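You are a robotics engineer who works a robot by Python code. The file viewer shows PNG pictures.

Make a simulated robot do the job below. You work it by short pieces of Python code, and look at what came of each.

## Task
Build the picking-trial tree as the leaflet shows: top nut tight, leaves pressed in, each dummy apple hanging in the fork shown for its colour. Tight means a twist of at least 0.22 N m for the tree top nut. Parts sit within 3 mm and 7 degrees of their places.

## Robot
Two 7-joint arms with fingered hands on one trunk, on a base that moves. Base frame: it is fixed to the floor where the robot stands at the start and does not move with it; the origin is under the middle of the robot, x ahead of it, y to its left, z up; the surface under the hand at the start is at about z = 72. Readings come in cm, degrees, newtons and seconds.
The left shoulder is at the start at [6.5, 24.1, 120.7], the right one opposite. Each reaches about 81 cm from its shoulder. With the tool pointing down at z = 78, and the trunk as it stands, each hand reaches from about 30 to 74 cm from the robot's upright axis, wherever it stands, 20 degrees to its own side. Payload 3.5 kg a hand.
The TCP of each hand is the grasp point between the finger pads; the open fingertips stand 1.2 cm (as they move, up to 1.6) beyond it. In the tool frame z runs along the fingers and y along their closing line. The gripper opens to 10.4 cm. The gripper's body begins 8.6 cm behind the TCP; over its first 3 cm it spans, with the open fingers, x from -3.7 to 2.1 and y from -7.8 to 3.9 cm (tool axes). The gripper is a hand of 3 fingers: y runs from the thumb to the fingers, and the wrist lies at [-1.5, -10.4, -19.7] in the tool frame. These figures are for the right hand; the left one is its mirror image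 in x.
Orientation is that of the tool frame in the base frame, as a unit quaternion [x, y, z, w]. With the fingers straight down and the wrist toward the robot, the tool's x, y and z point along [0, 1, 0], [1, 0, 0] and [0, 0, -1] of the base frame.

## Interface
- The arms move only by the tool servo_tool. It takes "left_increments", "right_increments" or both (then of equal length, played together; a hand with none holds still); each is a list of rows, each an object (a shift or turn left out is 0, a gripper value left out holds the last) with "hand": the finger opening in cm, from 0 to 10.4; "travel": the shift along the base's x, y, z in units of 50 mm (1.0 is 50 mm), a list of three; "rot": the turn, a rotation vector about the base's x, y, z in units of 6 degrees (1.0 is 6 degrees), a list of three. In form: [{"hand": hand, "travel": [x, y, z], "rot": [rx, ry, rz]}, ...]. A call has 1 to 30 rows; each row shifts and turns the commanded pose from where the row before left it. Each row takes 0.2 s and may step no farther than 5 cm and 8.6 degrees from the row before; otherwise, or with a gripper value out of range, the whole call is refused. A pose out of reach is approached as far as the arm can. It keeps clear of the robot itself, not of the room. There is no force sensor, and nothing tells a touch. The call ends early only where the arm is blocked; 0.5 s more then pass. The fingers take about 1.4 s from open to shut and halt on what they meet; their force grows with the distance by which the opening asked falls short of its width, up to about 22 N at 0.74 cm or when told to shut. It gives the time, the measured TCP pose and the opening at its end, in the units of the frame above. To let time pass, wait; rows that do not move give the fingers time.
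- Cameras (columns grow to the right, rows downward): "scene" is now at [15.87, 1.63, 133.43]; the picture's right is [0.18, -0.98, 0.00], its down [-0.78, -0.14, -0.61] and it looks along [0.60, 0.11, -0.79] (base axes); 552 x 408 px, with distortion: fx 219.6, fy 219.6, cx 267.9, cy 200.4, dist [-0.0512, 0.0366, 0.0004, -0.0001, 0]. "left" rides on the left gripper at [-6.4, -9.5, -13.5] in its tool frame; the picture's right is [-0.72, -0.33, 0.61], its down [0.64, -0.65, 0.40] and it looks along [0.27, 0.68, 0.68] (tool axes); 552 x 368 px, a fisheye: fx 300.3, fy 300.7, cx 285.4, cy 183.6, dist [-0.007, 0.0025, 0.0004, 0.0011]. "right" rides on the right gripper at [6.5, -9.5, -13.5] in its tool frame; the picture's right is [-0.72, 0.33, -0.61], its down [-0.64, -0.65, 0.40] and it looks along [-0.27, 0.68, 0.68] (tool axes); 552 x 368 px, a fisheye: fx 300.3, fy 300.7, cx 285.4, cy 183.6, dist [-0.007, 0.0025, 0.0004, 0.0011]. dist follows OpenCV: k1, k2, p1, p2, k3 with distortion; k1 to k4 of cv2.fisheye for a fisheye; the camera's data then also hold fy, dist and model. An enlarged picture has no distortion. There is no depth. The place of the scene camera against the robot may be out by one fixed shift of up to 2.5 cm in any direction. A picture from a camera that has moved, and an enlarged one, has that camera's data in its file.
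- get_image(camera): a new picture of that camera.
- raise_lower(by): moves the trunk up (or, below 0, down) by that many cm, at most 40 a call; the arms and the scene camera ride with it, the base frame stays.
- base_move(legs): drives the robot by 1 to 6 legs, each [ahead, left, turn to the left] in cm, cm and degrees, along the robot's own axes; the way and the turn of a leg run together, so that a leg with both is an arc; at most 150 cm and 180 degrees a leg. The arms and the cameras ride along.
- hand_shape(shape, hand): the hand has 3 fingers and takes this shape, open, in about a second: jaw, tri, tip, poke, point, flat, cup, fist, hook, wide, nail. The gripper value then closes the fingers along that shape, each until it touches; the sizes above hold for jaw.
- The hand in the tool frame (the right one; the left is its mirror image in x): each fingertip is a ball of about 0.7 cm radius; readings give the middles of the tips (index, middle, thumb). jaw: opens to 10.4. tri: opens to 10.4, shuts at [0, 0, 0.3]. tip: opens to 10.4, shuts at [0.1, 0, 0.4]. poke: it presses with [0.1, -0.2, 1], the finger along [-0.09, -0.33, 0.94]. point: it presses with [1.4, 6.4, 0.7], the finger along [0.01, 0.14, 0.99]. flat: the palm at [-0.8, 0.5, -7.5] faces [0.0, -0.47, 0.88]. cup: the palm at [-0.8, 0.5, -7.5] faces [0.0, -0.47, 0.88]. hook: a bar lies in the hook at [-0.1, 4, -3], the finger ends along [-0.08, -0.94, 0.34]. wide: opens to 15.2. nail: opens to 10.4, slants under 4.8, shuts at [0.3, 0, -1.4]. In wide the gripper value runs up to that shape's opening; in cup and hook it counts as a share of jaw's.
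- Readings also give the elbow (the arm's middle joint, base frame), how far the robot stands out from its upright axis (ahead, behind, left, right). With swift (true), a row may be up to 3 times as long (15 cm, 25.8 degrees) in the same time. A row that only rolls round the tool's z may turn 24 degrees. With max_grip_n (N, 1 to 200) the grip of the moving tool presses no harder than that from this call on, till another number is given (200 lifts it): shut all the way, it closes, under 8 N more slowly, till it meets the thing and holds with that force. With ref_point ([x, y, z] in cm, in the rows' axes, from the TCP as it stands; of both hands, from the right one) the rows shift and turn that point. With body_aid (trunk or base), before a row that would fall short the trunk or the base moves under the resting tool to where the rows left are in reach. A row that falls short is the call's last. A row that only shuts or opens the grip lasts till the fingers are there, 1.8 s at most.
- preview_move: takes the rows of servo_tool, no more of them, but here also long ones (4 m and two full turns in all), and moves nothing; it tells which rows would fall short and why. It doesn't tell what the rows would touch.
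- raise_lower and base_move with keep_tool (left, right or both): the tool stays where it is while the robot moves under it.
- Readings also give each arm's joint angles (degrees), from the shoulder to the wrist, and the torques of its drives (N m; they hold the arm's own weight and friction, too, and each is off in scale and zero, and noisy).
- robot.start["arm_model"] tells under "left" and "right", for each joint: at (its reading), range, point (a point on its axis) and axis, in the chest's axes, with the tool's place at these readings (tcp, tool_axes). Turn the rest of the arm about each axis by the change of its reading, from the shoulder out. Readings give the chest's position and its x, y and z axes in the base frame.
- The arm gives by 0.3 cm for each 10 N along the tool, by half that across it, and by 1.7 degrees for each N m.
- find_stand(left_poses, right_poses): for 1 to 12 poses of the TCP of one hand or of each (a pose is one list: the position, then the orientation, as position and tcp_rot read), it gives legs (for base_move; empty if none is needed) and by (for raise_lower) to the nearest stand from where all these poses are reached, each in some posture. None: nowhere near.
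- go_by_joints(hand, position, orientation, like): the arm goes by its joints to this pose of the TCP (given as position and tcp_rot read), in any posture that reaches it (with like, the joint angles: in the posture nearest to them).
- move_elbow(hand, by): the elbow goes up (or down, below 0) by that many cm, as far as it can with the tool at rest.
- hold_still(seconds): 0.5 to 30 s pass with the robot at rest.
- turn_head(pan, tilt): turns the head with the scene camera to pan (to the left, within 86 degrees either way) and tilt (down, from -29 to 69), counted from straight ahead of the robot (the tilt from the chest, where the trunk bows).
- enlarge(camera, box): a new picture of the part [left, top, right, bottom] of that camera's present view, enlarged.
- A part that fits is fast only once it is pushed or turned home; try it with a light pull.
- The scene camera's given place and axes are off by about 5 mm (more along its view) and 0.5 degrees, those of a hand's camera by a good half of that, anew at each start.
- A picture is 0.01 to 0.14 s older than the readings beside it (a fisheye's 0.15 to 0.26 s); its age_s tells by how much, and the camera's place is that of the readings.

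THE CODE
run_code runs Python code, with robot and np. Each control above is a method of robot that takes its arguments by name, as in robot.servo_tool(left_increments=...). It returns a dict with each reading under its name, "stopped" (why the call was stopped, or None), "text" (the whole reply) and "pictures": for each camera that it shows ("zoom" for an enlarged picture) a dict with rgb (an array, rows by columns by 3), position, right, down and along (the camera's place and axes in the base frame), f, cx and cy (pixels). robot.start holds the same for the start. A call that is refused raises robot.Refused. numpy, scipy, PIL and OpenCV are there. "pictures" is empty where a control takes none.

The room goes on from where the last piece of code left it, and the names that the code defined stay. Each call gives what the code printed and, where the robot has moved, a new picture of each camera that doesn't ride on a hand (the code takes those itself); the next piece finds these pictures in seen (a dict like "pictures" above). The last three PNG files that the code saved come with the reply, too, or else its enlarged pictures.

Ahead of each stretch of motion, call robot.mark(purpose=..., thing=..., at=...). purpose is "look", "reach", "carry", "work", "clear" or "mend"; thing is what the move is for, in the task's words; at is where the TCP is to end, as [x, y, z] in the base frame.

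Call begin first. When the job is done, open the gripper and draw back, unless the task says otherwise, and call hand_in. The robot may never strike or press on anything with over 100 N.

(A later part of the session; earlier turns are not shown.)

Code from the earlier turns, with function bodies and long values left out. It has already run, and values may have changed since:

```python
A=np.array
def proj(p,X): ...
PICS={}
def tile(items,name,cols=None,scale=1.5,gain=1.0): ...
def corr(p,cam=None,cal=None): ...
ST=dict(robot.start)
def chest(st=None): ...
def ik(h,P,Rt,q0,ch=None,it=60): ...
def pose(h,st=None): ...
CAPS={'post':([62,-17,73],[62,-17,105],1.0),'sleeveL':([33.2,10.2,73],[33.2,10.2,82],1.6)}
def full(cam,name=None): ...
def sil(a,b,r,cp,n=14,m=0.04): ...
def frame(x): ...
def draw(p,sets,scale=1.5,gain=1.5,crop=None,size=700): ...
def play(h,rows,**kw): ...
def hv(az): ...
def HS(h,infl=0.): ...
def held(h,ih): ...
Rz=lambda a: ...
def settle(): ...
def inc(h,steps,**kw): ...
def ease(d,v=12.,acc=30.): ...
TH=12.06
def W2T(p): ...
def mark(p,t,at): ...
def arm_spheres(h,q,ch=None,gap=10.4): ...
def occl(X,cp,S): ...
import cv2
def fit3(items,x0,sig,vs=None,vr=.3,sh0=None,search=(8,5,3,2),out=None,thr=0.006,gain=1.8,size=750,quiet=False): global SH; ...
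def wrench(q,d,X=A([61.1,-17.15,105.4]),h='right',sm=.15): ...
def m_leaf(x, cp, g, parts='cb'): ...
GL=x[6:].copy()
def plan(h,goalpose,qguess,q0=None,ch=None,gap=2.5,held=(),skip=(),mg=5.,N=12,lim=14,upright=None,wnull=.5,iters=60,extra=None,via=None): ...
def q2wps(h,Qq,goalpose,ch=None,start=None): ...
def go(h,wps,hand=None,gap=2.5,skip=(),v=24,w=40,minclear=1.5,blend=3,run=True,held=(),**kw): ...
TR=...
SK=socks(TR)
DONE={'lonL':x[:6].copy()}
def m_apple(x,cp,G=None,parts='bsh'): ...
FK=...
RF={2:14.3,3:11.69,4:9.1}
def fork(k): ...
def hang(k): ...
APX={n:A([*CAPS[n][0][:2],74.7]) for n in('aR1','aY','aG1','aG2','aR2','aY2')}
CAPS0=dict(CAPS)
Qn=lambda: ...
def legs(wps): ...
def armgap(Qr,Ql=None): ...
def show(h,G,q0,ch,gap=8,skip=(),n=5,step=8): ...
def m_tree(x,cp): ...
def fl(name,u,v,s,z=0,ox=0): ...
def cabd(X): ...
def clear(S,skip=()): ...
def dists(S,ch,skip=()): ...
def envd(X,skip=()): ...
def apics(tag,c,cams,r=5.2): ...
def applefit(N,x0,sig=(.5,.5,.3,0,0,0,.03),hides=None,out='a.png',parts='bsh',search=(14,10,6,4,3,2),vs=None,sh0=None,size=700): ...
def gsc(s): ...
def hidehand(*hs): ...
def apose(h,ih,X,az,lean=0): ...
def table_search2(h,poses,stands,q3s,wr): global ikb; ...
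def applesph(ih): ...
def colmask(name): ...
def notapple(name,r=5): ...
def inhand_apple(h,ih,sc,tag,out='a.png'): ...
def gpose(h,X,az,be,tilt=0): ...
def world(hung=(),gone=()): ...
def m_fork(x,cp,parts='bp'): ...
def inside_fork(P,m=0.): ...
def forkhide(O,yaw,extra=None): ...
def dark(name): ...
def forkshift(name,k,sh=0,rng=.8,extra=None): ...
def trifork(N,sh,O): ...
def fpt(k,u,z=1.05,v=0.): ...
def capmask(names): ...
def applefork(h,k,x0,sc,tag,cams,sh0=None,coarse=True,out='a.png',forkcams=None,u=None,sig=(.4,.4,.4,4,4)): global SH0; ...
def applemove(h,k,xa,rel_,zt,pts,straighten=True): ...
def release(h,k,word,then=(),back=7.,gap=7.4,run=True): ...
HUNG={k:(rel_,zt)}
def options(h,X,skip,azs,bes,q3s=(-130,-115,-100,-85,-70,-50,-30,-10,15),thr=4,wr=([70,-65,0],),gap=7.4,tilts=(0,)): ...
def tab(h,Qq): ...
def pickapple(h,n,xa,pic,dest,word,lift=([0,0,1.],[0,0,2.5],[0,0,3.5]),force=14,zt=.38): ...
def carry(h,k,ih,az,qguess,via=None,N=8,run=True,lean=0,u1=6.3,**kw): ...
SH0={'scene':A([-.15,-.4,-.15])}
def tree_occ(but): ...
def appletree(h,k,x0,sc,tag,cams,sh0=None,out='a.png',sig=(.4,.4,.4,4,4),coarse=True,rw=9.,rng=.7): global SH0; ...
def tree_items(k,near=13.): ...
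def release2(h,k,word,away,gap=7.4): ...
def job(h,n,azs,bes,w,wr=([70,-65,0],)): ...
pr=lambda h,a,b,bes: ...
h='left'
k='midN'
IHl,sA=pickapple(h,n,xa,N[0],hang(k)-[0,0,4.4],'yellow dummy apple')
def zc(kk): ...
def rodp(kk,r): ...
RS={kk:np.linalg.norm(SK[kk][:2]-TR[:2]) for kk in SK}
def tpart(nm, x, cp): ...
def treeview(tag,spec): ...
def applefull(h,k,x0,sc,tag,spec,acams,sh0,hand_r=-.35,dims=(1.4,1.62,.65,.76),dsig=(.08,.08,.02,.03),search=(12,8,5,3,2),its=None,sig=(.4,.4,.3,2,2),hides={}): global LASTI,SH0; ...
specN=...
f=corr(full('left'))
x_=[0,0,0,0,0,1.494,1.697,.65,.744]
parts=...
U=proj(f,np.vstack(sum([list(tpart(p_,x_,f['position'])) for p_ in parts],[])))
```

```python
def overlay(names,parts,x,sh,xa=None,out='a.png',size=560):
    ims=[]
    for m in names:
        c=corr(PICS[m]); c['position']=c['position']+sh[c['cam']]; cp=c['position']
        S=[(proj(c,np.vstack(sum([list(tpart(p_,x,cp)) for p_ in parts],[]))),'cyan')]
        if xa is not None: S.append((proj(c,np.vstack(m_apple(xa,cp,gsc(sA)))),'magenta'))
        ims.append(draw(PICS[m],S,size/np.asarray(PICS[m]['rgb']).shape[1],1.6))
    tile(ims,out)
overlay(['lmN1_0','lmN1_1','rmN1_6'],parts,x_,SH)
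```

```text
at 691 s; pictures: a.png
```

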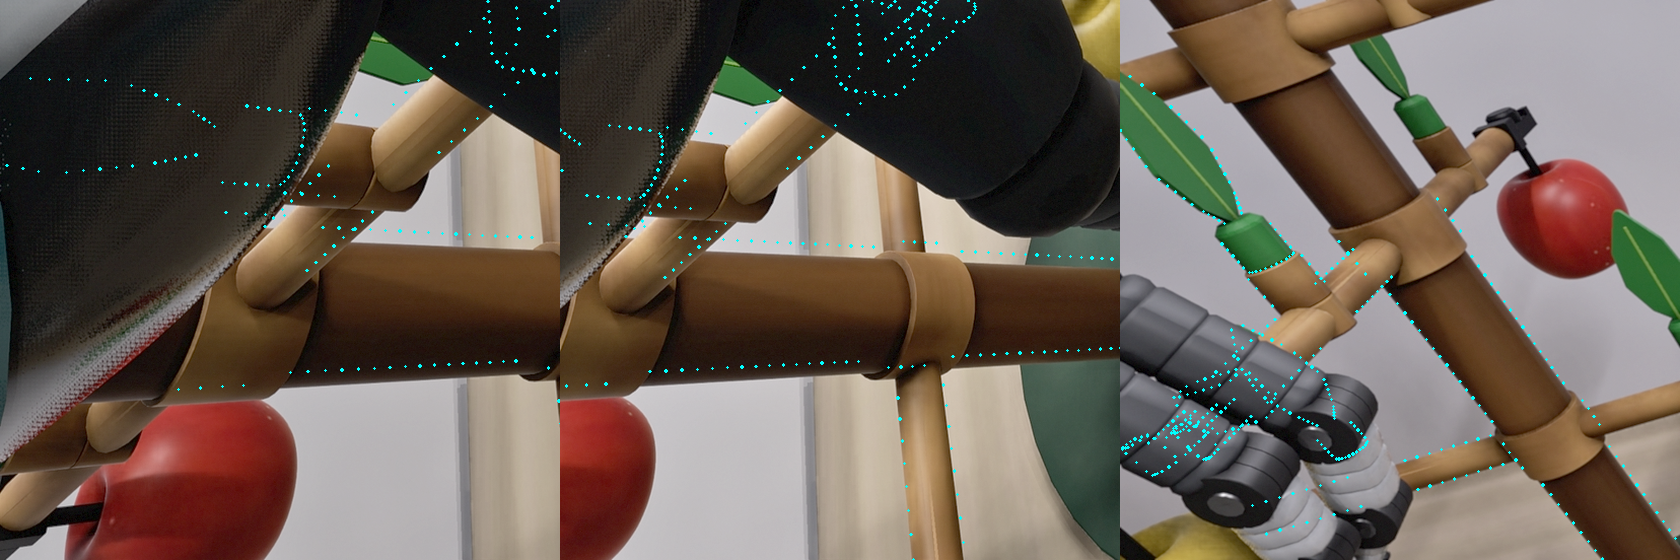

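```python
POLY=(A([(410,700),(440,705),(480,730),(620,815),(760,825),(860,800),(860,1600),(235,1600),(245,905),(335,835),(385,775),(400,725)])/2.6).astype(np.float32)
def applefull(h,k,x0,sc,tag,spec,acams,sh0,hand_r=-.2,dims=(1.494,1.697,.65,.744),dsig=(.01,.02,.01,.01),search=(12,8,5,3,2),sig=(.4,.4,.3,2,2),poly=None,show=None):
    global SH0,LASTI
    O,yf=fork(k); G=gsc(sc); x0=A(x0,float)
    V=treeview(tag,spec); NA=apics(tag+'a',x0[:3]-[0,0,2.6],acams,r=5.2); fo=corr(full(h))
    S=np.vstack([HS(hh_,hand_r) for hh_ in('left','right')]); hh=lambda U,X,cp:occl(X,cp,S)
    Sa=A([[*(x0[:3]+[0,0,G[2]]),2.8]]); ht=lambda U,X,cp:hh(U,X,cp)|occl(X,cp,Sa)
    def hp(U,X,cp): return A([cv2.pointPolygonTest(poly,(float(u),float(v)),False)<0 for u,v in proj(fo,X-sh0[h])])
    I=[(m,lambda x,cp:m_apple([*x[:5],0],cp,G,'sh'),hh) for m in NA]
    I+=[(m,lambda x,cp:m_apple([*x[:5],0],cp,G,'b'),lambda U,X,cp,m=m:hh(U,X,cp)|notapple(m)(U,X,cp)) for m in NA]
    I+=[(m,lambda x,cp,ps=ps:sum([list(tpart(p_,x,cp)) for p_ in ps],[]),hp if (poly is not None and PICS[m]['cam']==h) else ht) for m,ps in V]
    try: x=fit3(I,[*x0[:5],*dims],[*sig,*dsig],vs={'scene':.3,'right':.4,'left':.3},vr=.2,sh0=sh0,search=search,out='a.png',size=400)
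    except ValueError: x=fit3(I,[*x0[:5],*dims],[*sig,*dsig],vs={'scene':.3,'right':.4,'left':.3},vr=.2,sh0=sh0,search=search)
    SH0={**SH0,**{k_:v.copy() for k_,v in SH.items()}}
    rel_=(x[:3]-O)@Rz(yf); zt=frame([*x[:5],0])[1][:,2]@Rz(yf); LASTI=x
    print('head under-side in the fork frame (out, left, up)',rel_.round(2),'lean out, left',np.degrees(zt[:2]).round(1)); return A([*x[:5],0]),rel_,zt
specN=[('left',rodp('midN',4.),4.5,['rodi:midN','rodo:midN','sock:midN','hub:midN']),('left',A([*TR[:2],87]),7.5,['trunk:0','trunk:1','hub:lonL','rodi:lonL']),
 ('right',SK['midN']+[0,0,1],5.5,['leaf:midN','sock:midN','rodi:midN']),('right',rodp('topL',7),6,['fork:topL','leaf:topL','rodo:topL']),('right',rodp('topR',7),6,['fork:topR','leaf:topR','rodo:topR']),('right',A([*TR[:2],92]),8,['trunk:1','hub:midN','hub:lonL'])]
x0=A(held(h,IHl)); x0[:3]+=[-.41,.36,.08]
xa,rel_,zt=applefull(h,k,x0,sA,'mN1',specN,('left','right'),{'left':A([-.41,.36,.08]),'right':A([-.09,.2,.02])},poly=POLY); print(A(held(h,IHl)).round(2))
```

```text
fit [46.067, -19.97, 95.767, 0.588, 0.432, 1.491, 1.704, 0.645, 0.742]
  sd [0.013, 0.018, 0.01, 0.137, 0.121, 0.003, 0.006, 0.003, 0.006] inl ['15/19', '32/43', '23/28', '26/35', '19/22', '74/81', '63/85', '74/104', '125/191', '37/44'] {'left': [-0.34, 0.46, -0.01, -0.13, 0.0, -0.64], 'right': [-0.06, 0.23, 0.01, 0.01, 0.28, -0.28]}
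head under-side in the fork frame (out, left, up) [ 4.2  -0.73  1.01] lean out, left [-0.3  0.7]
[ 46.38 -20.46  95.69   0.09   0.15  60.13]
at 691 s; pictures: a.png
```

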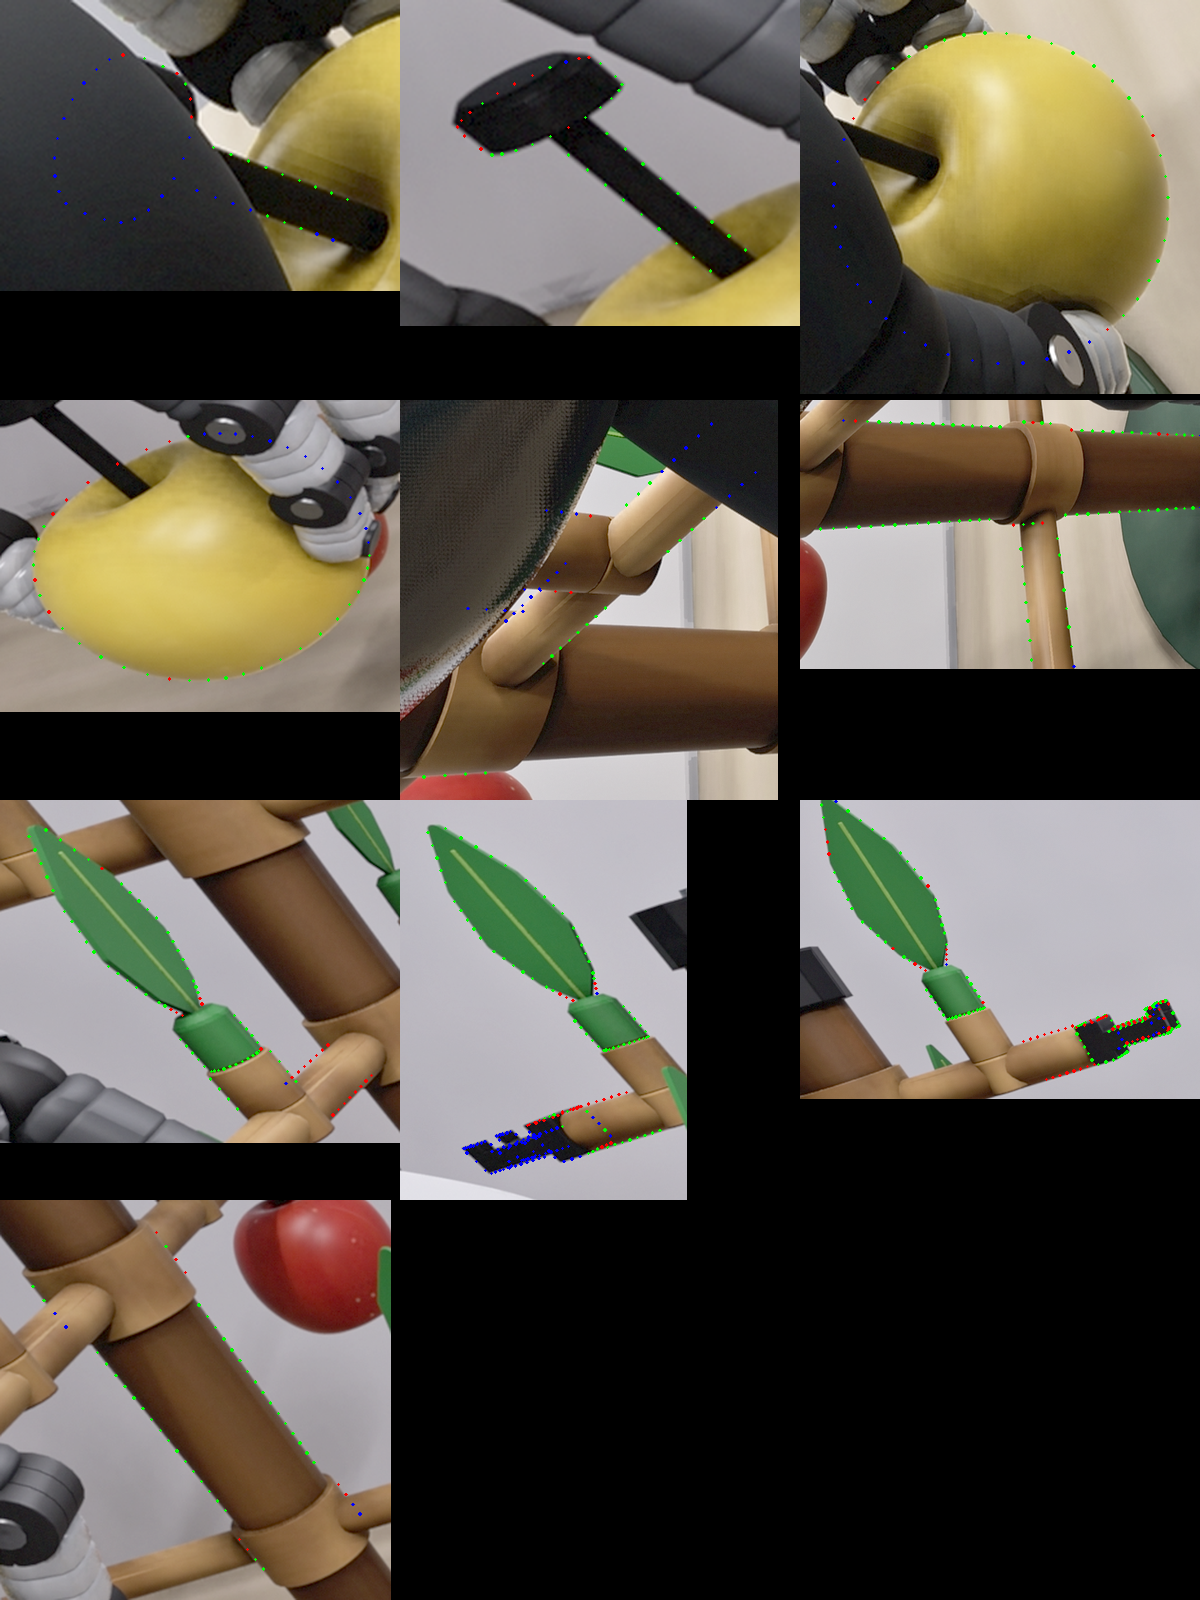

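```python
xg=applemove(h,k,xa,rel_,zt,[(2.8,0,1.05,4)],straighten=False)
xa,rel_,zt=applefull(h,k,xg,sA,'mN2',specN,('left','right'),SH0,poly=POLY,search=(10,6,4,3,2))
```

```text
left at [ 47.46 -20.64  91.41] gap 4.77 tq [13.39, 0.28, 6.59, 0.98, -0.45, 0.4, -0.02]
fit [47.505, -20.234, 95.855, 0.367, 0.599, 1.491, 1.712, 0.645, 0.742]
  sd [0.012, 0.013, 0.009, 0.122, 0.119, 0.003, 0.006, 0.003, 0.006] inl ['17/19', '31/40', '25/28', '18/35', '23/29', '72/82', '58/81', '60/67', '126/192', '38/44'] {'left': [-0.37, 0.61, 0.05, -0.01, 0.09, -0.69], 'right': [-0.05, 0.24, -0.01, 0.1, 0.19, -0.25]}
head under-side in the fork frame (out, left, up) [ 2.87 -0.12  1.1 ] lean out, left [-0.5  0.5]
at 692 s; pictures: scene, a.png
```

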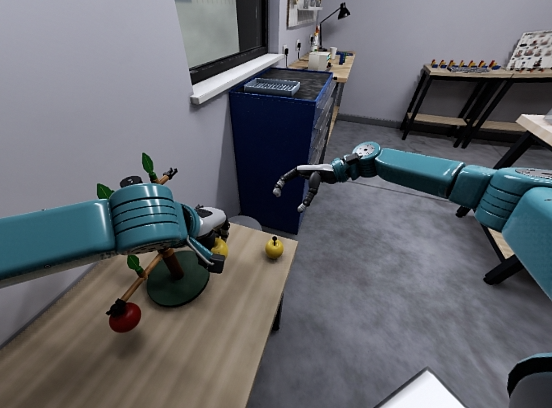

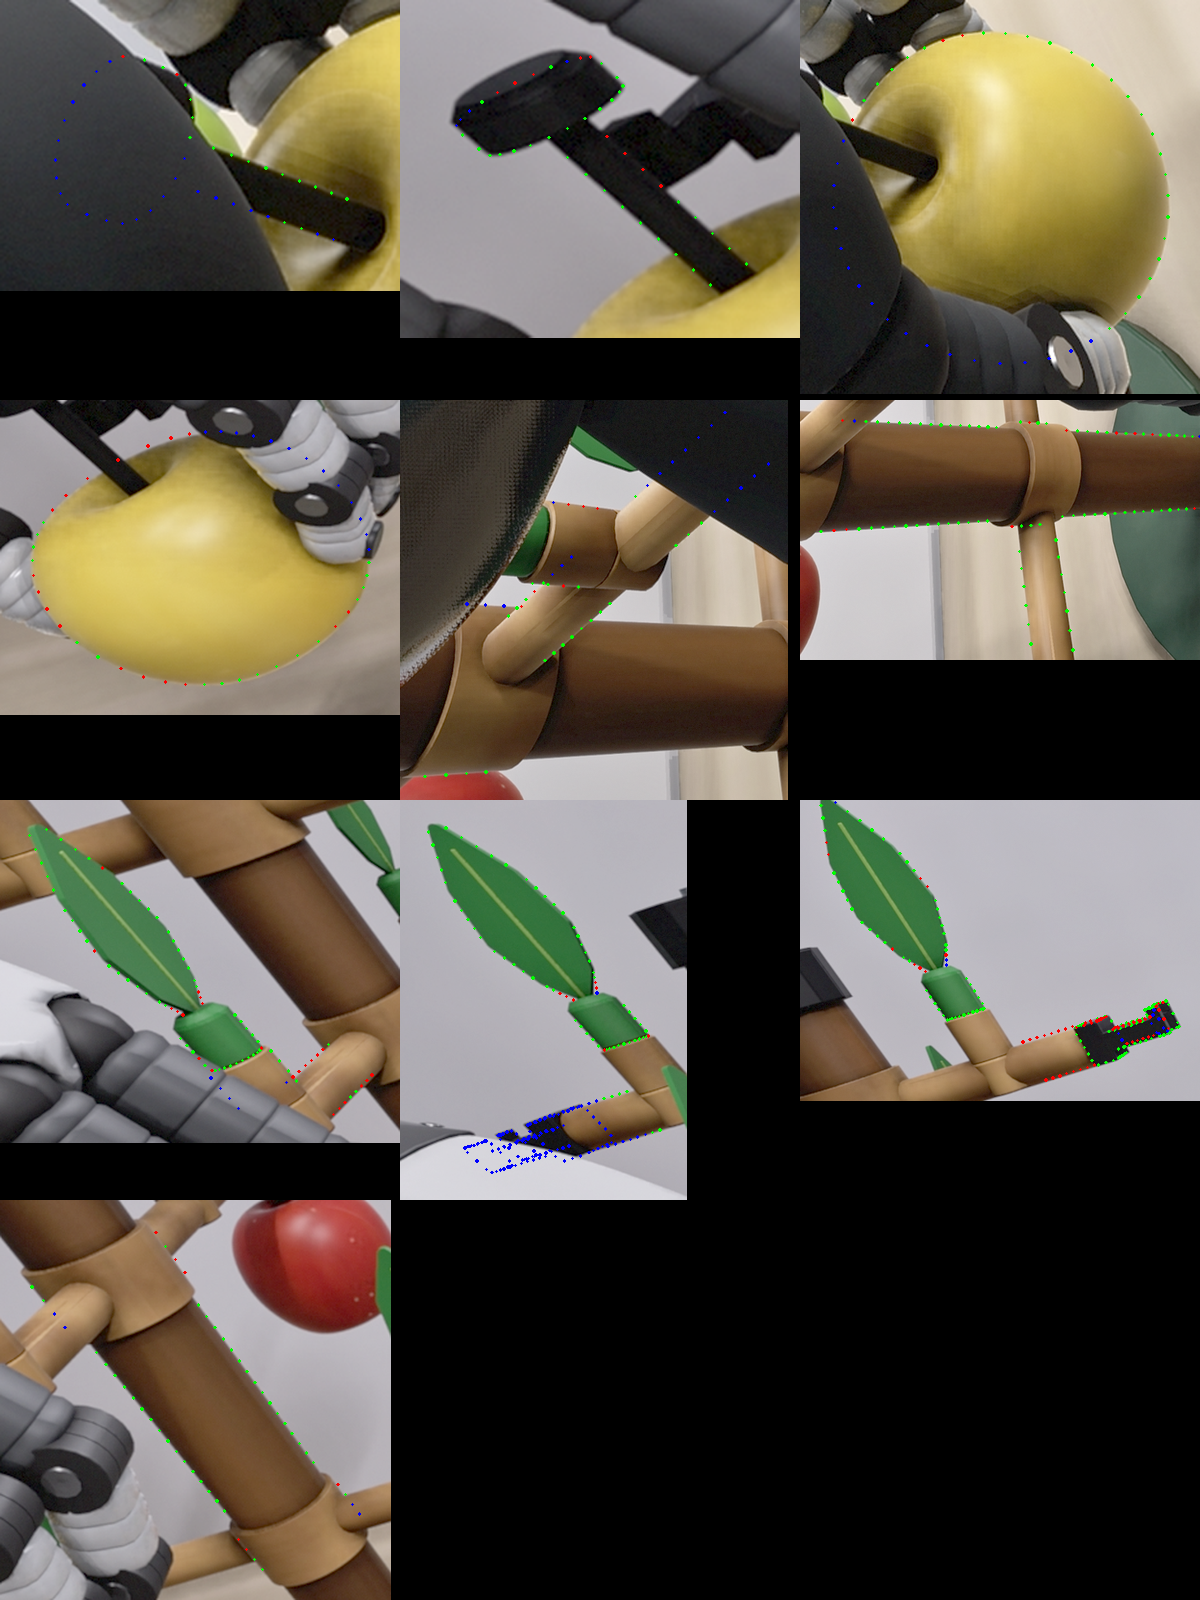

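```python
xg=applemove(h,k,xa,rel_,zt,[(2.5,0.02,1.05,1),(.95,0.02,1.0,5)],straighten=False)
specN2=specN[:2]+[('right',fpt(k,.7,0),3.2,['fork:midN']),specN[4],specN[5],('right',SK['topL']+[0,0,3],5,['leaf:topL'])]
xa,rel_,zt=applefull(h,k,xg,sA,'mN3',specN2,('left','right'),SH0,poly=POLY,search=(8,6,4,3,2))
```

```text
left at [ 49.63 -20.42  91.36] gap 4.78 tq [13.46, 0.2, 6.53, 1.14, -0.49, 0.43, 0.0]
fit [49.323, -20.068, 95.856, 0.966, -2.193, 1.502, 1.693, 0.639, 0.743]
  sd [0.013, 0.016, 0.006, 0.123, 0.124, 0.003, 0.006, 0.004, 0.01] inl ['14/20', '24/38', '20/23', '19/35', '18/24', '64/67', '47/103', '132/187', '31/37', '49/57'] {'left': [-0.59, 0.53, -0.04, -0.01, -0.31, -0.57], 'right': [-0.18, 0.19, -0.01, -0.03, 0.22, -0.66]}
head under-side in the fork frame (out, left, up) [1.06 0.16 1.1 ] lean out, left [2.4 0.4]
at 694 s; pictures: scene, a.png
```

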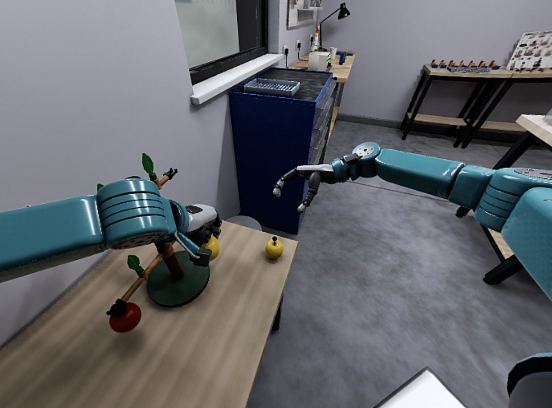

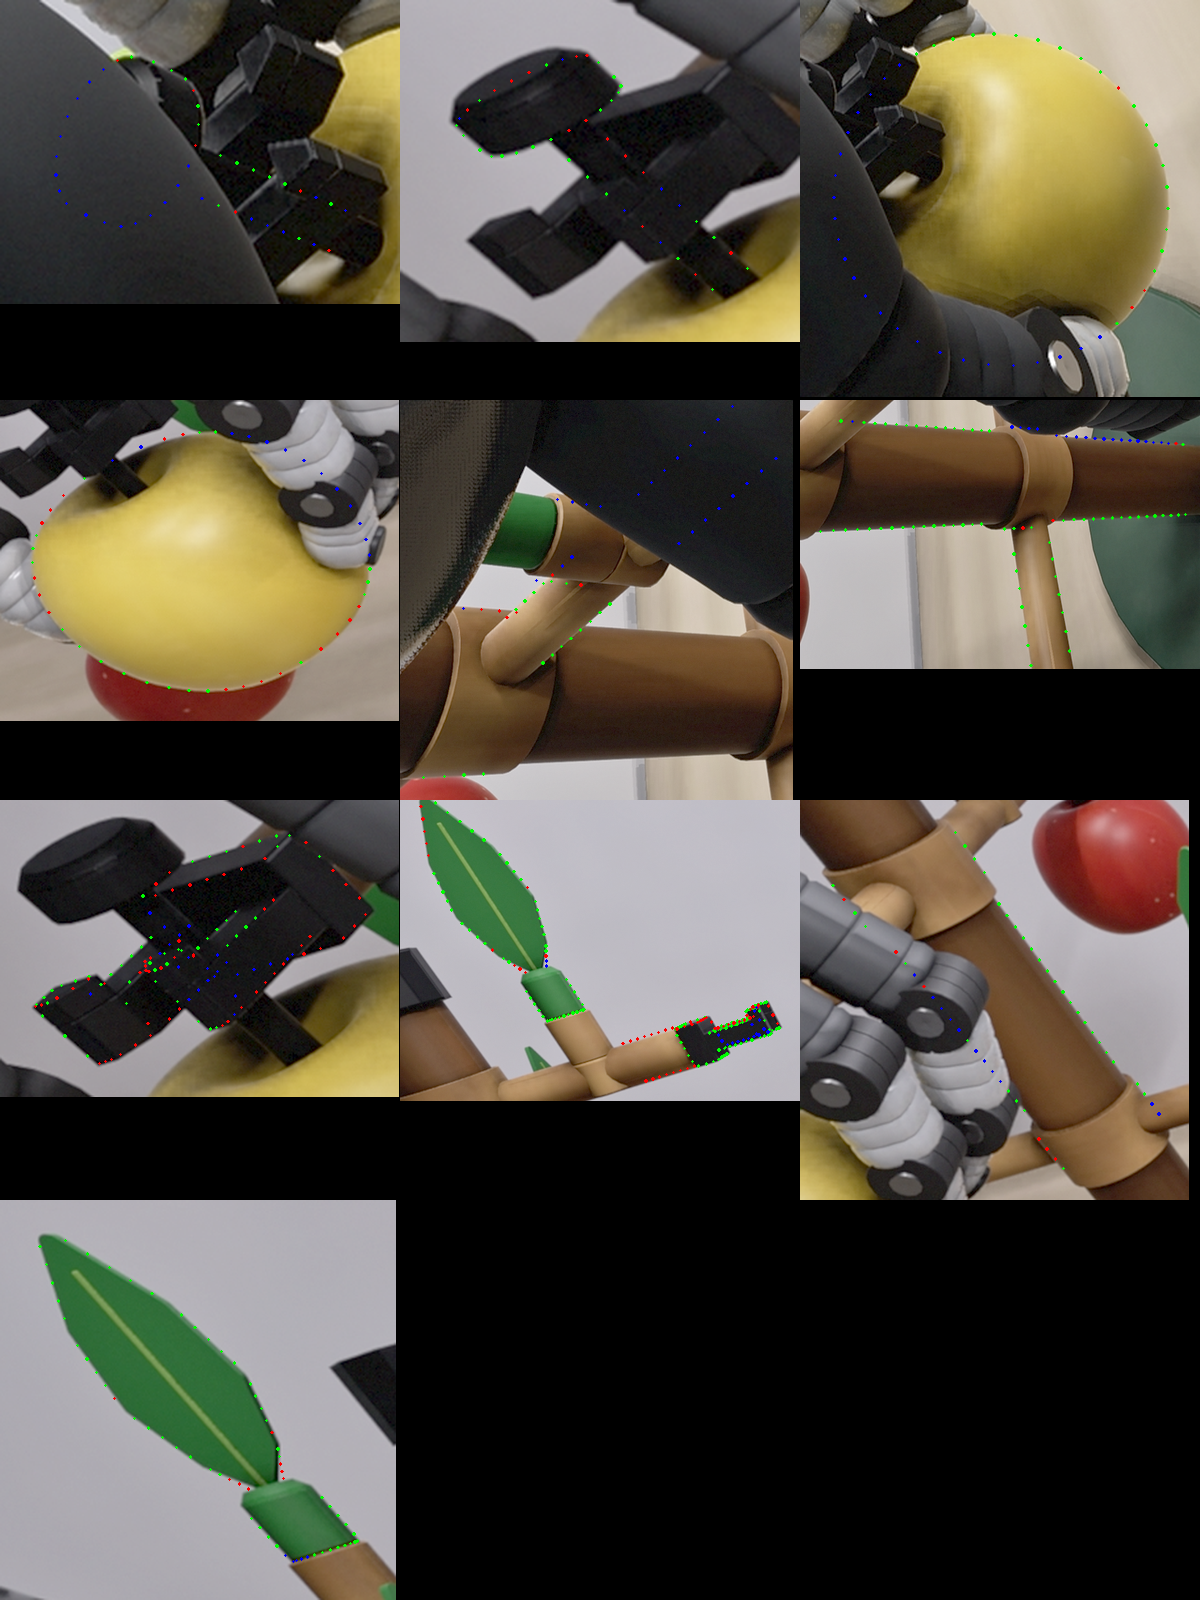

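```python
x0=A(held(h,IHl)); x0[:3]+=SH0['left']
xa,rel_,zt=applefork(h,k,x0,sA,'mN4',('left','right'),sh0=SH0,coarse=False,sig=(.2,.2,.2,1,1))
```

```text
fit [49.393, -19.918, 95.83, 1.019, -2.618, 50.313, -19.666, 94.756]
  sd [0.022, 0.022, 0.021, 0.211, 0.203, 0.02, 0.02, 0.02] inl ['6/8', '38/54', '24/36', '58/88', '11/11', '12/17'] {'left': [-0.41, 0.6, -0.15, 0.1, 0.12, -0.02], 'right': [0.05, 0.58, -0.12, -0.01, -0.03, -0.05]}
head under-side in the fork frame (out, left, up) [0.95 0.02 1.07] lean out, left [2.8 0.4]
at 694 s; pictures: a.png
```

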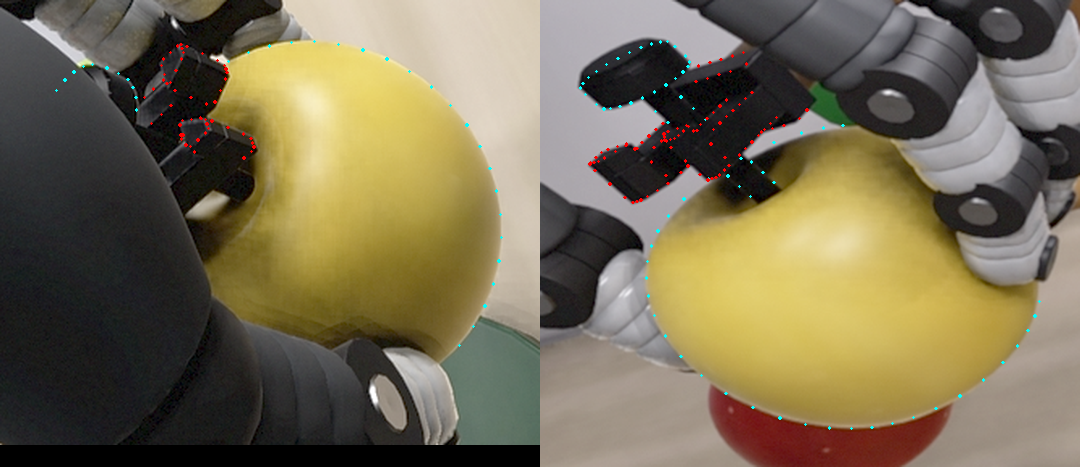

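```python
xg=applemove(h,k,xa,rel_,zt,[(.88,0,.22,4)],straighten=False)
xa,rel_,zt=applefork(h,k,xg,sA,'mN5',('left','right'),sh0=SH0,coarse=False,sig=(.2,.2,.2,2,2))
print(wrench(h) if 'wrench' in globals() else '')
```

```text
left at [ 49.78 -20.26  90.4 ] gap 4.77 tq [13.21, -0.32, 6.18, 1.36, -0.6, 0.27, 0.06]
fit [49.549, -19.805, 94.965, 0.64, -1.338, 50.317, -19.661, 94.755]
  sd [0.023, 0.023, 0.022, 0.236, 0.23, 0.02, 0.02, 0.02] inl ['9/13', '36/51', '22/31', '57/75', '12/12', '11/17'] {'left': [-0.35, 0.56, -0.16, 0.1, 0.09, 0.0], 'right': [0.08, 0.63, -0.13, -0.01, -0.08, -0.03]}
head under-side in the fork frame (out, left, up) [ 0.78 -0.05  0.21] lean out, left [1.5 0.3]
Traceback (most recent call last):
  File "code377", line 3, in <module>
    print(wrench(h) if 'wrench' in globals() else '')
          ~~~~~~^^^
TypeError: wrench() missing 1 required positional argument: 'd'
at 696 s; pictures: scene, a.png
```

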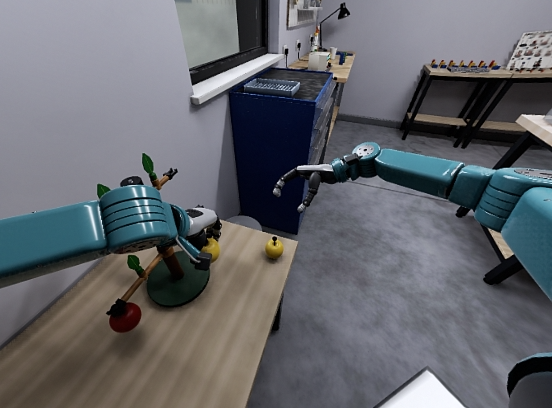

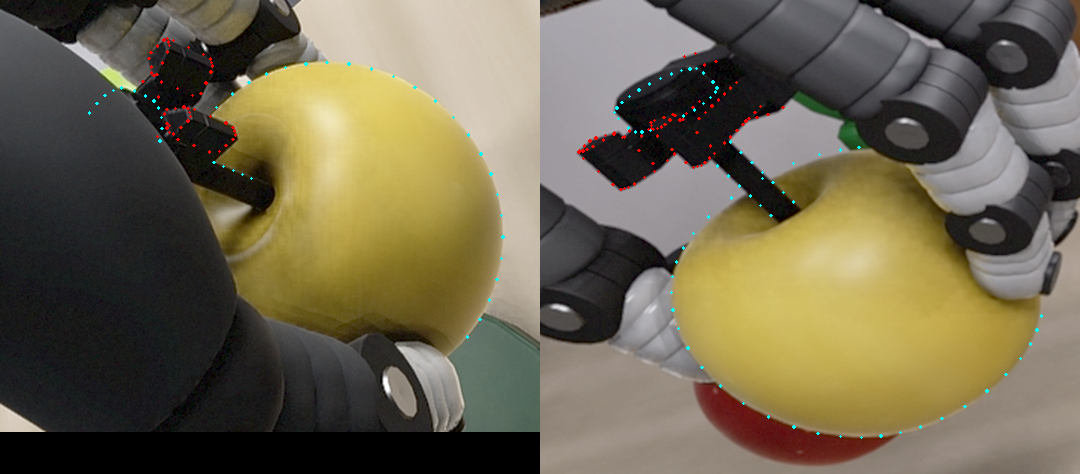

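```python
CAPS0['A'+k]=CAPS['A'+k]=(hang(k)-[0,0,4.7],hang(k)-[0,0,4.69],2.85)
p,R=pose(h); print((Rz(-TH)@R).round(2))
print('pick aG2'); options('left',APX['aG2'],('aG2','aG2h'),(75,90,105,120,135,150,165),(55,65,76),q3s=(-130,-115,-100,-85),thr=3,wr=([120,-70,-130],))
print('topL'); options('left',hang('topL')-[0,0,4.4],('brT',),(210,225,240,255,270,285),(55,65,76),q3s=(-130,-115,-100,-85,-70),thr=3,wr=([60,-80,120],))
```

```text
[[ 0.99  0.08  0.06]
 [ 0.08 -1.    0.01]
 [ 0.06 -0.01 -1.  ]]
pick aG2
(75, 55, 0) 1.3 6.1 [37, 91, -85, 95, 84, -82, -131]
(90, 55, 0) 1.3 6.5 [69, 90, -115, 84, 97, -84, -131]
(105, 55, 0) 1.3 3.6 [39, 87, -85, 73, 109, -86, -132]
(75, 65, 0) 1.5 7.2 [37, 96, -85, 94, 91, -76, -143]
(90, 65, 0) 1.5 6.5 [37, 94, -85, 85, 104, -78, -143]
(105, 65, 0) 1.5 4.3 [36, 92, -85, 75, 116, -79, -142]
(120, 65, 0) 1.5 3.0 [49, 90, -100, 65, 129, -81, -141]
(75, 76, 0) 1.6 4.7 [91, 102, -130, 91, 91, -81, -158]
(90, 76, 0) 1.6 5.7 [90, 100, -130, 82, 104, -80, -155]
(105, 76, 0) 1.6 5.3 [32, 96, -85, 75, 127, -73, -156]
(120, 76, 0) 1.6 4.8 [63, 95, -115, 68, 135, -76, -152]
(135, 76, 0) 1.6 5.1 [75, 95, -130, 62, 147, -77, -148]
topL
(210, 55, 0) 2.8 8.4 [116, 59, -115, 119, 83, -28, 61]
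(225, 55, 0) 3.5 5.4 [77, 60, -70, 128, 56, -54, 84]
(240, 55, 0) 4.0 3.3 [116, 56, -115, 134, 39, -54, 127]
(210, 65, 0) 1.9 7.6 [94, 58, -85, 121, 71, -51, 63]
(225, 65, 0) 3.0 5.4 [107, 56, -100, 128, 56, -55, 93]
(240, 65, 0) 4.0 4.0 [133, 43, -130, 132, 48, -53, 130]
(255, 65, 0) 4.6 3.6 [79, 43, -70, 133, 39, -99, 116]
(270, 65, 0) 5.0 4.4 [107, 36, -100, 131, 50, -97, 148]
(225, 76, 0) 1.8 5.7 [123, 46, -115, 127, 59, -58, 97]
(240, 76, 0) 2.8 5.3 [96, 44, -85, 128, 51, -87, 103]
(255, 76, 0) 3.7 5.7 [110, 37, -100, 127, 56, -91, 126]
(270, 76, 0) 4.1 7.0 [125, 27, -115, 123, 68, -88, 146]
(285, 76, 0) 4.1 4.5 [125, 21, -115, 117, 76, -94, 158]
at 696 s; pictures: none, as the robot has not moved
```

```python
W1=(p+Rz(TH)@A([-6.,0,3.5]),R)
for t in (0,.25,.5,.75,1):
    P_=p*(1-t)+W1[0]*t; q_,e=ik(h,P_,R,Qn()[h]); print(t,q_.round(0),{k_:v for k_,v in clear(arm_spheres(h,q_,chest(),7.4)).items() if v<5})
qq=q_
n='aG2'; Gp=gpose(h,APX[n],88,65); G=(Gp[0]+[0,0,7.5],Gp[1])
Qq=plan(h,G,[75,104,-110,92,100,-88,-140],q0=qq,gap=7.4,N=14,via=[[94,48,-90,130,88,-58,-13],[87,85,-90,120,105,-70,-75]]); tab(h,Qq)
q_,e=ik(h,*Gp,Qq[-1]); print(q_.round(0),{k_:v for k_,v in clear(arm_spheres(h,q_,chest(),7.4)).items() if v<9})
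```

```text
0 [ 91.  18. -92. 108.  50. -68.  56.] {'brM': 1.2, 'LmidN': 2.0, 'AmidN': 0.2}
0.25 [ 92.  17. -91. 109.  50. -70.  57.] {'brM': 1.4, 'LmidN': 3.4, 'AmidN': 0.6}
0.5 [ 93.  15. -91. 110.  50. -72.  59.] {'brM': 2.3, 'AmidN': 1.5}
0.75 [ 94.  13. -90. 110.  51. -75.  61.] {'brM': 3.4, 'AmidN': 2.3}
1 [ 95.  10. -89. 111.  51. -77.  63.] {'brM': 4.2, 'AmidN': 3.5}
plan cost 15.4 t 4.0 min clear [3.5, 4.8, 5.0, 6.0, 5.6, 5.5, 5.0, 4.9, 5.5, 6.3, 7.2, 7.7, 7.4, 5.4, 3.6]
[[  95   10  -89  111   51  -77   63   38  -30   94   59   -2  113]
 [  94   18  -87  119   61  -69   49   37  -26   95   62    1  113]
 [  92   27  -85  124   71  -63   37   38  -21   95   64    6  113]
 [  90   38  -84  127   81  -61   26   40  -17   94   66   11  112]
 [  88   48  -84  127   91  -61   16   44  -12   93   66   17  111]
 [  85   59  -84  126   99  -63    5   47   -7   91   66   22  111]
 [  82   68  -85  124  105  -66   -6   51   -2   89   65   27  112]
 [  80   76  -85  121  109  -69  -19   54    3   88   63   31  113]
 [  78   83  -87  118  112  -73  -33   56    8   87   62   34  113]
 [  76   89  -88  116  112  -76  -48   58   14   86   60   37  114]
 [  74   94  -90  113  112  -80  -64   59   20   85   58   39  115]
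 [  72   98  -92  110  109  -84  -82   60   26   84   57   40  116]
 [  70  102  -95  107  106  -87 -101   61   32   83   56   41  117]
 [  68  104  -97  102  102  -90 -121   62   37   83   55   42  118]
 [  66  106  -99   97   97  -91 -141   63   43   83   54   42  119]]
[  63.   95. -110.   87.  100.  -79. -142.] {'leaflet': 7.7, 'table': 1.5, 'wall': 6.5, 'aG2': 0.6, 'aG2h': 2.2}
at 696 s; pictures: none, as the robot has not moved
```

```python
O,yf=fork(k); d=Rz(yf)@A([.09,.03,0]); mark('clear','yellow dummy apple',W1[0])
play(h,[dict(travel=[float(v) for v in d/5]),dict(travel=[0,0,0])])
play(h,[dict(hand=5.4,travel=[0,0,0]),dict(hand=6.3,travel=[0,0,0]),dict(hand=7.4,travel=[0,0,0]),dict(travel=[0,0,0])]); print(ST['left_finger_gap']); assert ST['left_finger_gap']>7
inc(h,ease(W1[0]-pose(h)[0],12)); settle()
x0=A([*hang(k),0,0,0]); xa,rel_,zt=applefork(h,k,x0,sA,'mN6',('left','right'),sh0=SH0); HUNG[k]=(rel_,zt)
```

```text
7.26
left at [ 43.83 -21.6   93.69] gap 7.26 tq [12.14, 0.15, 6.07, 0.78, -0.51, 0.34, -0.02]
Traceback (most recent call last):
  File "code380", line 5, in <module>
    x0=A([*hang(k),0,0,0]); xa,rel_,zt=applefork(h,k,x0,sA,'mN6',('left','right'),sh0=SH0); HUNG[k]=(rel_,zt)
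                                       ~~~~~~~~~^^^^^^^^^^^^^^^^^^^^^^^^^^^^^^^^^^^^^^^^^^
  File "code316", line 17, in applefork
    for m in N: cam=PICS[m]['cam']; sh[cam]=forkshift(m,k,sh.get(cam,np.zeros(3)),rng=.7,extra=byapple(x0,'hs'))
                                            ~~~~~~~~~^^^^^^^^^^^^^^^^^^^^^^^^^^^^^^^^^^^^^^^^^^^^^^^^^^^^^^^^^^^
  File "code313", line 34, in forkshift
    return coarse2d(name,Ls,sh,rng)
  File "code206", line 3, in coarse2d
    p=PICS[name]; c=corr(p); c['position']=c['position']+sh; U=[proj(c,l) for l in Ls]; T=np.vstack([np.gradient(u,axis=0) for u in U]); U=np.vstack(U); X=np.vstack(Ls)
                                                                                          ~~~~~~~~~^^^^^^^^^^^^^^^^^^^^^^^^^^^^^^^^^^^^
ValueError: need at least one array to concatenate
at 701 s; pictures: scene, 2324_zoom.png, 2327_zoom.png
```

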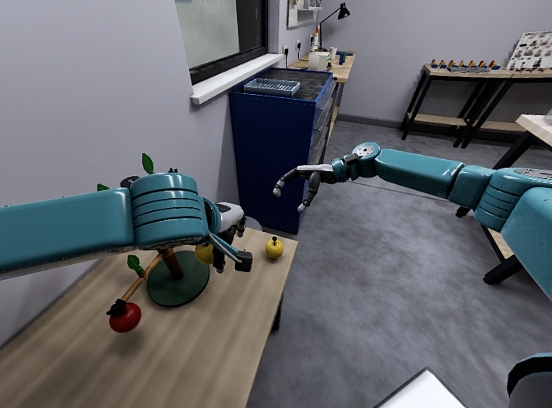

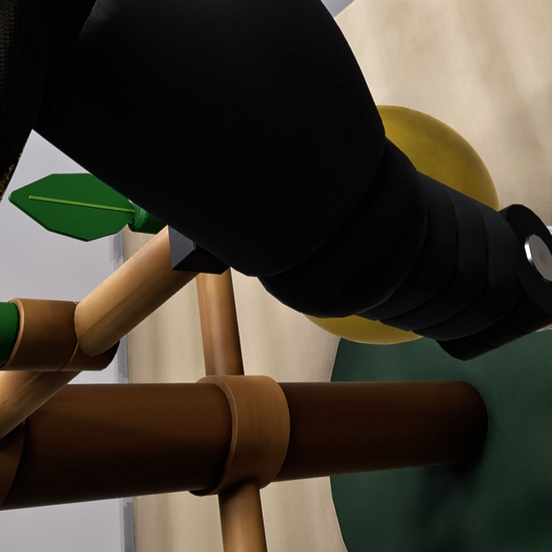

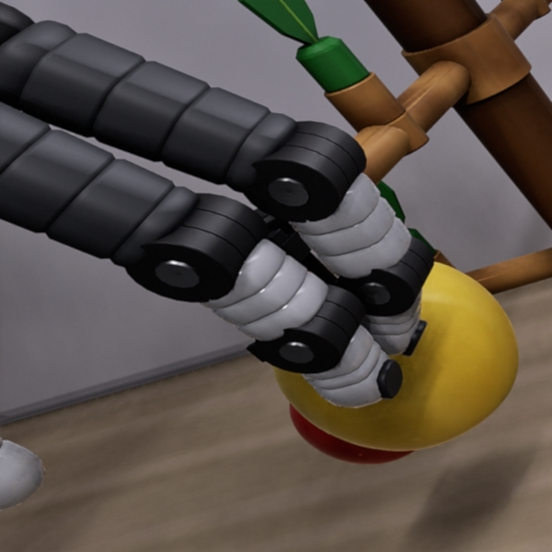

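```python
Qq=plan(h,G,[66,106,-99,97,97,-91,-141],gap=7.4,N=14,via=[[90,38,-84,127,81,-61,26],[80,76,-85,121,109,-69,-19],[72,98,-92,110,109,-84,-82]]); tab(h,Qq); jw=q2wps(h,Qq,G)
mark('reach','green dummy apple',Gp[0])
go(h,jw,gap=7.4,run=False)
go(h,jw[:8],gap=7.4,hand=7.2); print(W2T(A(ST['left_elbow'])).round(1))
xa,rel_,zt=applefork(h,'midN',A([*hang('midN'),0,0,0]),sA,'mN6',('scene','right'),sh0={'right':SH0['right'],'scene':np.zeros(3)}); HUNG['midN']=(rel_,zt)
```

```text
plan cost 14.7 t 1.8 min clear [3.7, 4.7, 5.0, 5.7, 6.9, 5.1, 6.3, 5.0, 5.0, 5.0, 6.5, 7.5, 7.0, 5.6, 3.6]
[[  94   10  -89  110   51  -77   62   38  -30   94   59   -2  113]
 [  95   15  -87  116   61  -72   48   37  -27   95   61    0  114]
 [  95   21  -86  120   70  -69   36   37  -23   95   62    3  114]
 [  94   28  -86  123   80  -69   24   39  -18   94   64    6  113]
 [  92   36  -86  123   89  -70   13   42  -14   93   65   10  113]
 [  90   45  -86  123   97  -72    2   45   -9   91   66   15  112]
 [  87   54  -87  121  103  -75  -10   49   -4   90   66   20  111]
 [  84   63  -88  119  107  -78  -22   52    1   88   65   25  111]
 [  81   72  -89  116  110  -80  -36   55    6   86   64   29  112]
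 [  78   80  -91  114  111  -83  -51   57   12   85   62   33  113]
 [  76   87  -92  111  111  -86  -67   59   18   84   60   36  114]
 [  74   93  -94  109  109  -89  -84   60   25   83   59   38  115]
 [  72   98  -97  105  106  -91 -103   61   31   83   57   40  116]
 [  70  103  -99  102  102  -92 -121   62   37   83   55   41  117]
 [  68  106 -101   97   96  -92 -141   63   43   83   54   42  118]]
rows 22 err 0.01 margin 20 q [  70.  106. -102.   97.   96.  -92. -140.] {'leaflet': 4.2, 'aG2': 4.8, 'brM': 4.1, 'aG2h': 3.6, 'AmidN': 3.5} every row is in reach
rows 14 err 0.01 margin 20 q [ 82.  72. -91. 116. 110. -80. -36.] {'leaflet': 4.6, 'brM': 4.1, 'AmidN': 3.5} every row is in reach
left at [54.81  6.61 86.6 ] err [-0.03  0.14  0.16] [-0.1 -0.3  0.3] gap 7.16 q [ 80.  72. -88. 117. 110. -80. -35.] t 703.8
[ 63.8  29.5 111.8]
fit [49.361, -19.906, 94.966, 0.006, -0.159, 50.32, -19.661, 94.753]
  sd [0.021, 0.021, 0.021, 0.187, 0.177, 0.02, 0.02, 0.02] inl ['27/34', '66/94', '23/33', '72/90', '14/18', '16/20'] {'right': [0.06, 0.62, -0.11, -0.01, -0.08, -0.12], 'scene': [-0.43, 0.01, -0.12, 0.01, 0.1, -0.37]}
head under-side in the fork frame (out, left, up) [0.99 0.01 0.21] lean out, left [ 0.2 -0. ]
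at 704 s; pictures: scene, a.png
```

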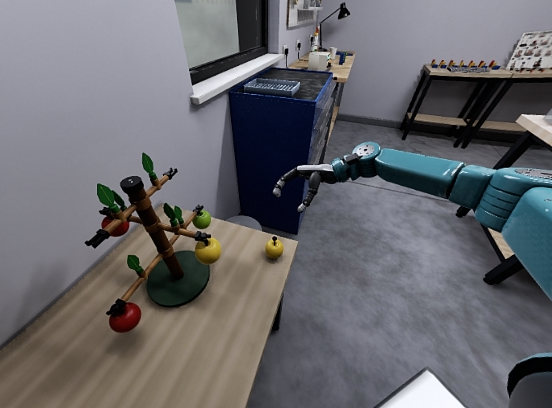

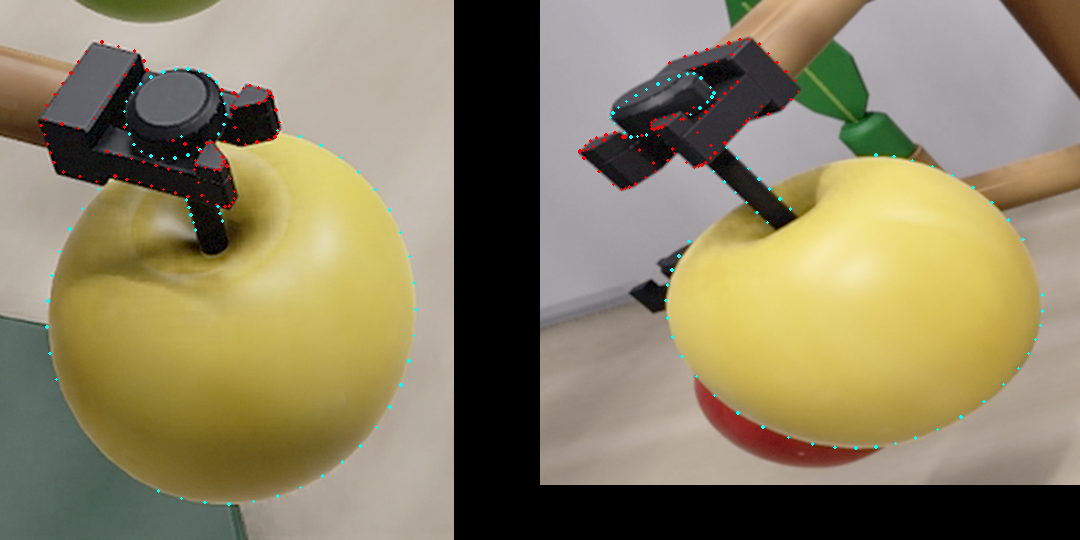

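```python
go(h,jw[8:],gap=7.4,v=22); settle(); print(W2T(A(ST['left_elbow'])).round(1))
N=apics('aG2',APX[n]+[0,0,1.5],(h,)); xa=applefit(N,[*APX[n][:2],79.35,0,0,0,1],(.6,.6,.1,0,0,0,.03),hidehand(h),search=(24,16,10,6,4,3,2))
q_,e=ik(h,*Gp,Qn()[h]); print(W2T(xa[:3]).round(2),q_.round(0),{k_:v for k_,v in clear(arm_spheres(h,q_,chest(),7.4)).items() if v<9})
```

```text
rows 12 err 0.01 margin 23 q [  67.  106. -100.   98.   97.  -92. -140.] {'leaflet': 4.2, 'aG2': 4.8, 'aG2h': 3.6} every row is in reach
left at [62.53 43.11 82.59] err [-0.04 -0.2  -0.04] [ 0.1 -0.  -0.1] gap 7.16 q [  69.  106. -102.   98.   96.  -92. -140.] t 706.7
[ 53.9  42.4 118.1]
fit [52.527, 55.041, 79.242, 0.0, 0.0, 0.0, 0.998]
  sd [0.032, 0.008, 0.067, 0.004] inl ['35/37'] {'left': [-0.0, 0.0, 0.0, -0.0, -0.0, 0.0]}
[62.87 42.85 79.24] [  67.   95. -113.   88.   99.  -79. -141.] {'leaflet': 7.7, 'table': 1.5, 'wall': 6.5, 'aG2': 0.6, 'aG2h': 2.2}
at 707 s; pictures: scene, a.png
```

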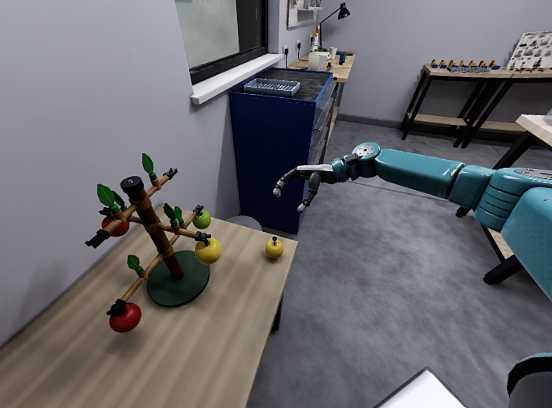

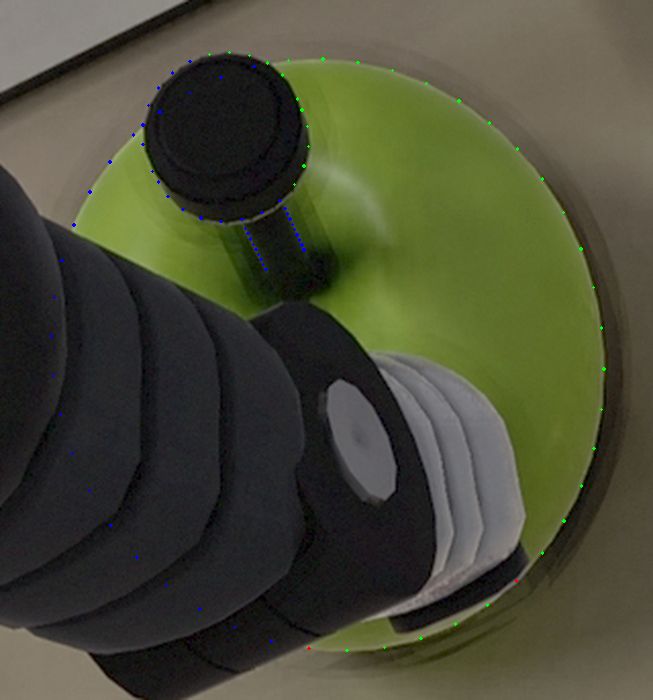

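```python
k='topL'
IHl,sA=pickapple(h,n,xa,N[0],hang(k)-[0,0,4.4],'green dummy apple'); print(W2T(A(ST['left_elbow'])).round(1),Qn()[h].round(0))
az=225
jw=carry(h,k,IHl,az,[107,56,-100,128,56,-55,93],via=[[76,95,-95,112,105,-84,-75],[88,75,-90,125,85,-70,5]],N=14,u1=6.3)
```

```text
left at [52.51 55.18 74.9 ] gap 7.16 tq [1.55, 7.37, 2.27, -0.24, -0.02, -0.61, 0.02]
fit [52.535, 54.946, 79.226, 0.0, 0.0, 0.0, 0.998]
  sd [0.027, 0.006, 0.032, 0.003] inl ['59/70'] {'left': [-0.0, 0.0, 0.0, -0.0, -0.0, 0.0]}
grasp error [ 0.09  0.3  -0.18]
gap 5.07 [[-0.56, 3.14, 0.41], [1.11, 3.16, 0.35], [0.0, -3.41, 0.28]] p [52.44 54.83 74.99]
gap 4.86
gap 4.86
left at [52.49 54.66 82.06] gap 4.84 tq [0.4, 6.32, 3.37, -0.49, 0.06, -0.76, -0.02]
fit [52.281, 54.634, 86.469, -0.202, -0.185, -0.045, 0.996]
  sd [0.03, 0.006, 0.033, 0.101, 0.118, 0.002] inl ['57/69'] {'left': [0.0, 0.0, -0.0, 0.0, 0.0, -0.0]}
in hand [-1.8   0.11 -4.  ] tilt [-0.2 -0.2] gap 4.84
[ 54.2  42.4 117.6] [  70.  105. -103.   98.   96.  -92. -139.]
plan cost 13.0 t 2.4 min clear [6.7, 6.0, 5.5, 5.4, 5.6, 6.1, 6.9, 7.2, 7.0, 7.4, 8.0, 9.2, 6.9, 4.4, 1.6]
[[  70  105 -103   98   96  -92 -139   63   43   82   54   42  118]
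 [  73  104 -101   99  105  -93 -126   62   38   83   55   42  117]
 [  75  103  -99  100  114  -92 -112   61   33   84   55   42  117]
 [  77  102  -97  102  121  -89  -99   60   28   85   55   42  117]
 [  78  102  -96  105  127  -84  -86   60   23   87   56   41  117]
 [  80  101  -94  108  130  -78  -73   60   19   88   56   41  116]
 [  81  100  -91  112  131  -70  -60   60   14   89   56   41  116]
 [  82   98  -89  115  130  -63  -45   60    9   91   57   40  116]
 [  83   96  -86  119  125  -56  -30   60    5   92   58   39  116]
 [  84   93  -84  122  118  -50  -14   61    1   94   59   38  115]
 [  86   89  -82  124  108  -47    4   60   -2   95   60   37  115]
 [  87   84  -81  127   97  -47   23   60   -6   96   62   35  115]
 [  89   78  -81  129   84  -49   44   59   -9   97   63   32  114]
 [  90   73  -80  133   71  -55   65   58  -12   97   64   29  114]
 [  90   67  -80  139   56  -62   87   56  -14   98   65   26  114]]
rows 21 err 0.01 margin 5 q [ 91.  67. -81. 139.  56. -62.  88.] {'brT': 1.6} every row is in reach
in [ 91.  56. -81. 129.  55. -64.  89.] 0.01 {'post': 4.7, 'brT': 0.6, 'LlonL': 3.6, 'LtopL': 2.6}
release [ 90.  56. -82. 129.  53. -63.  89.] 0.02 {'post': 4.1, 'brT': 1.5, 'LlonL': 3.3, 'LtopL': 3.0}
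at 714 s; pictures: scene, b.png, a.png
```

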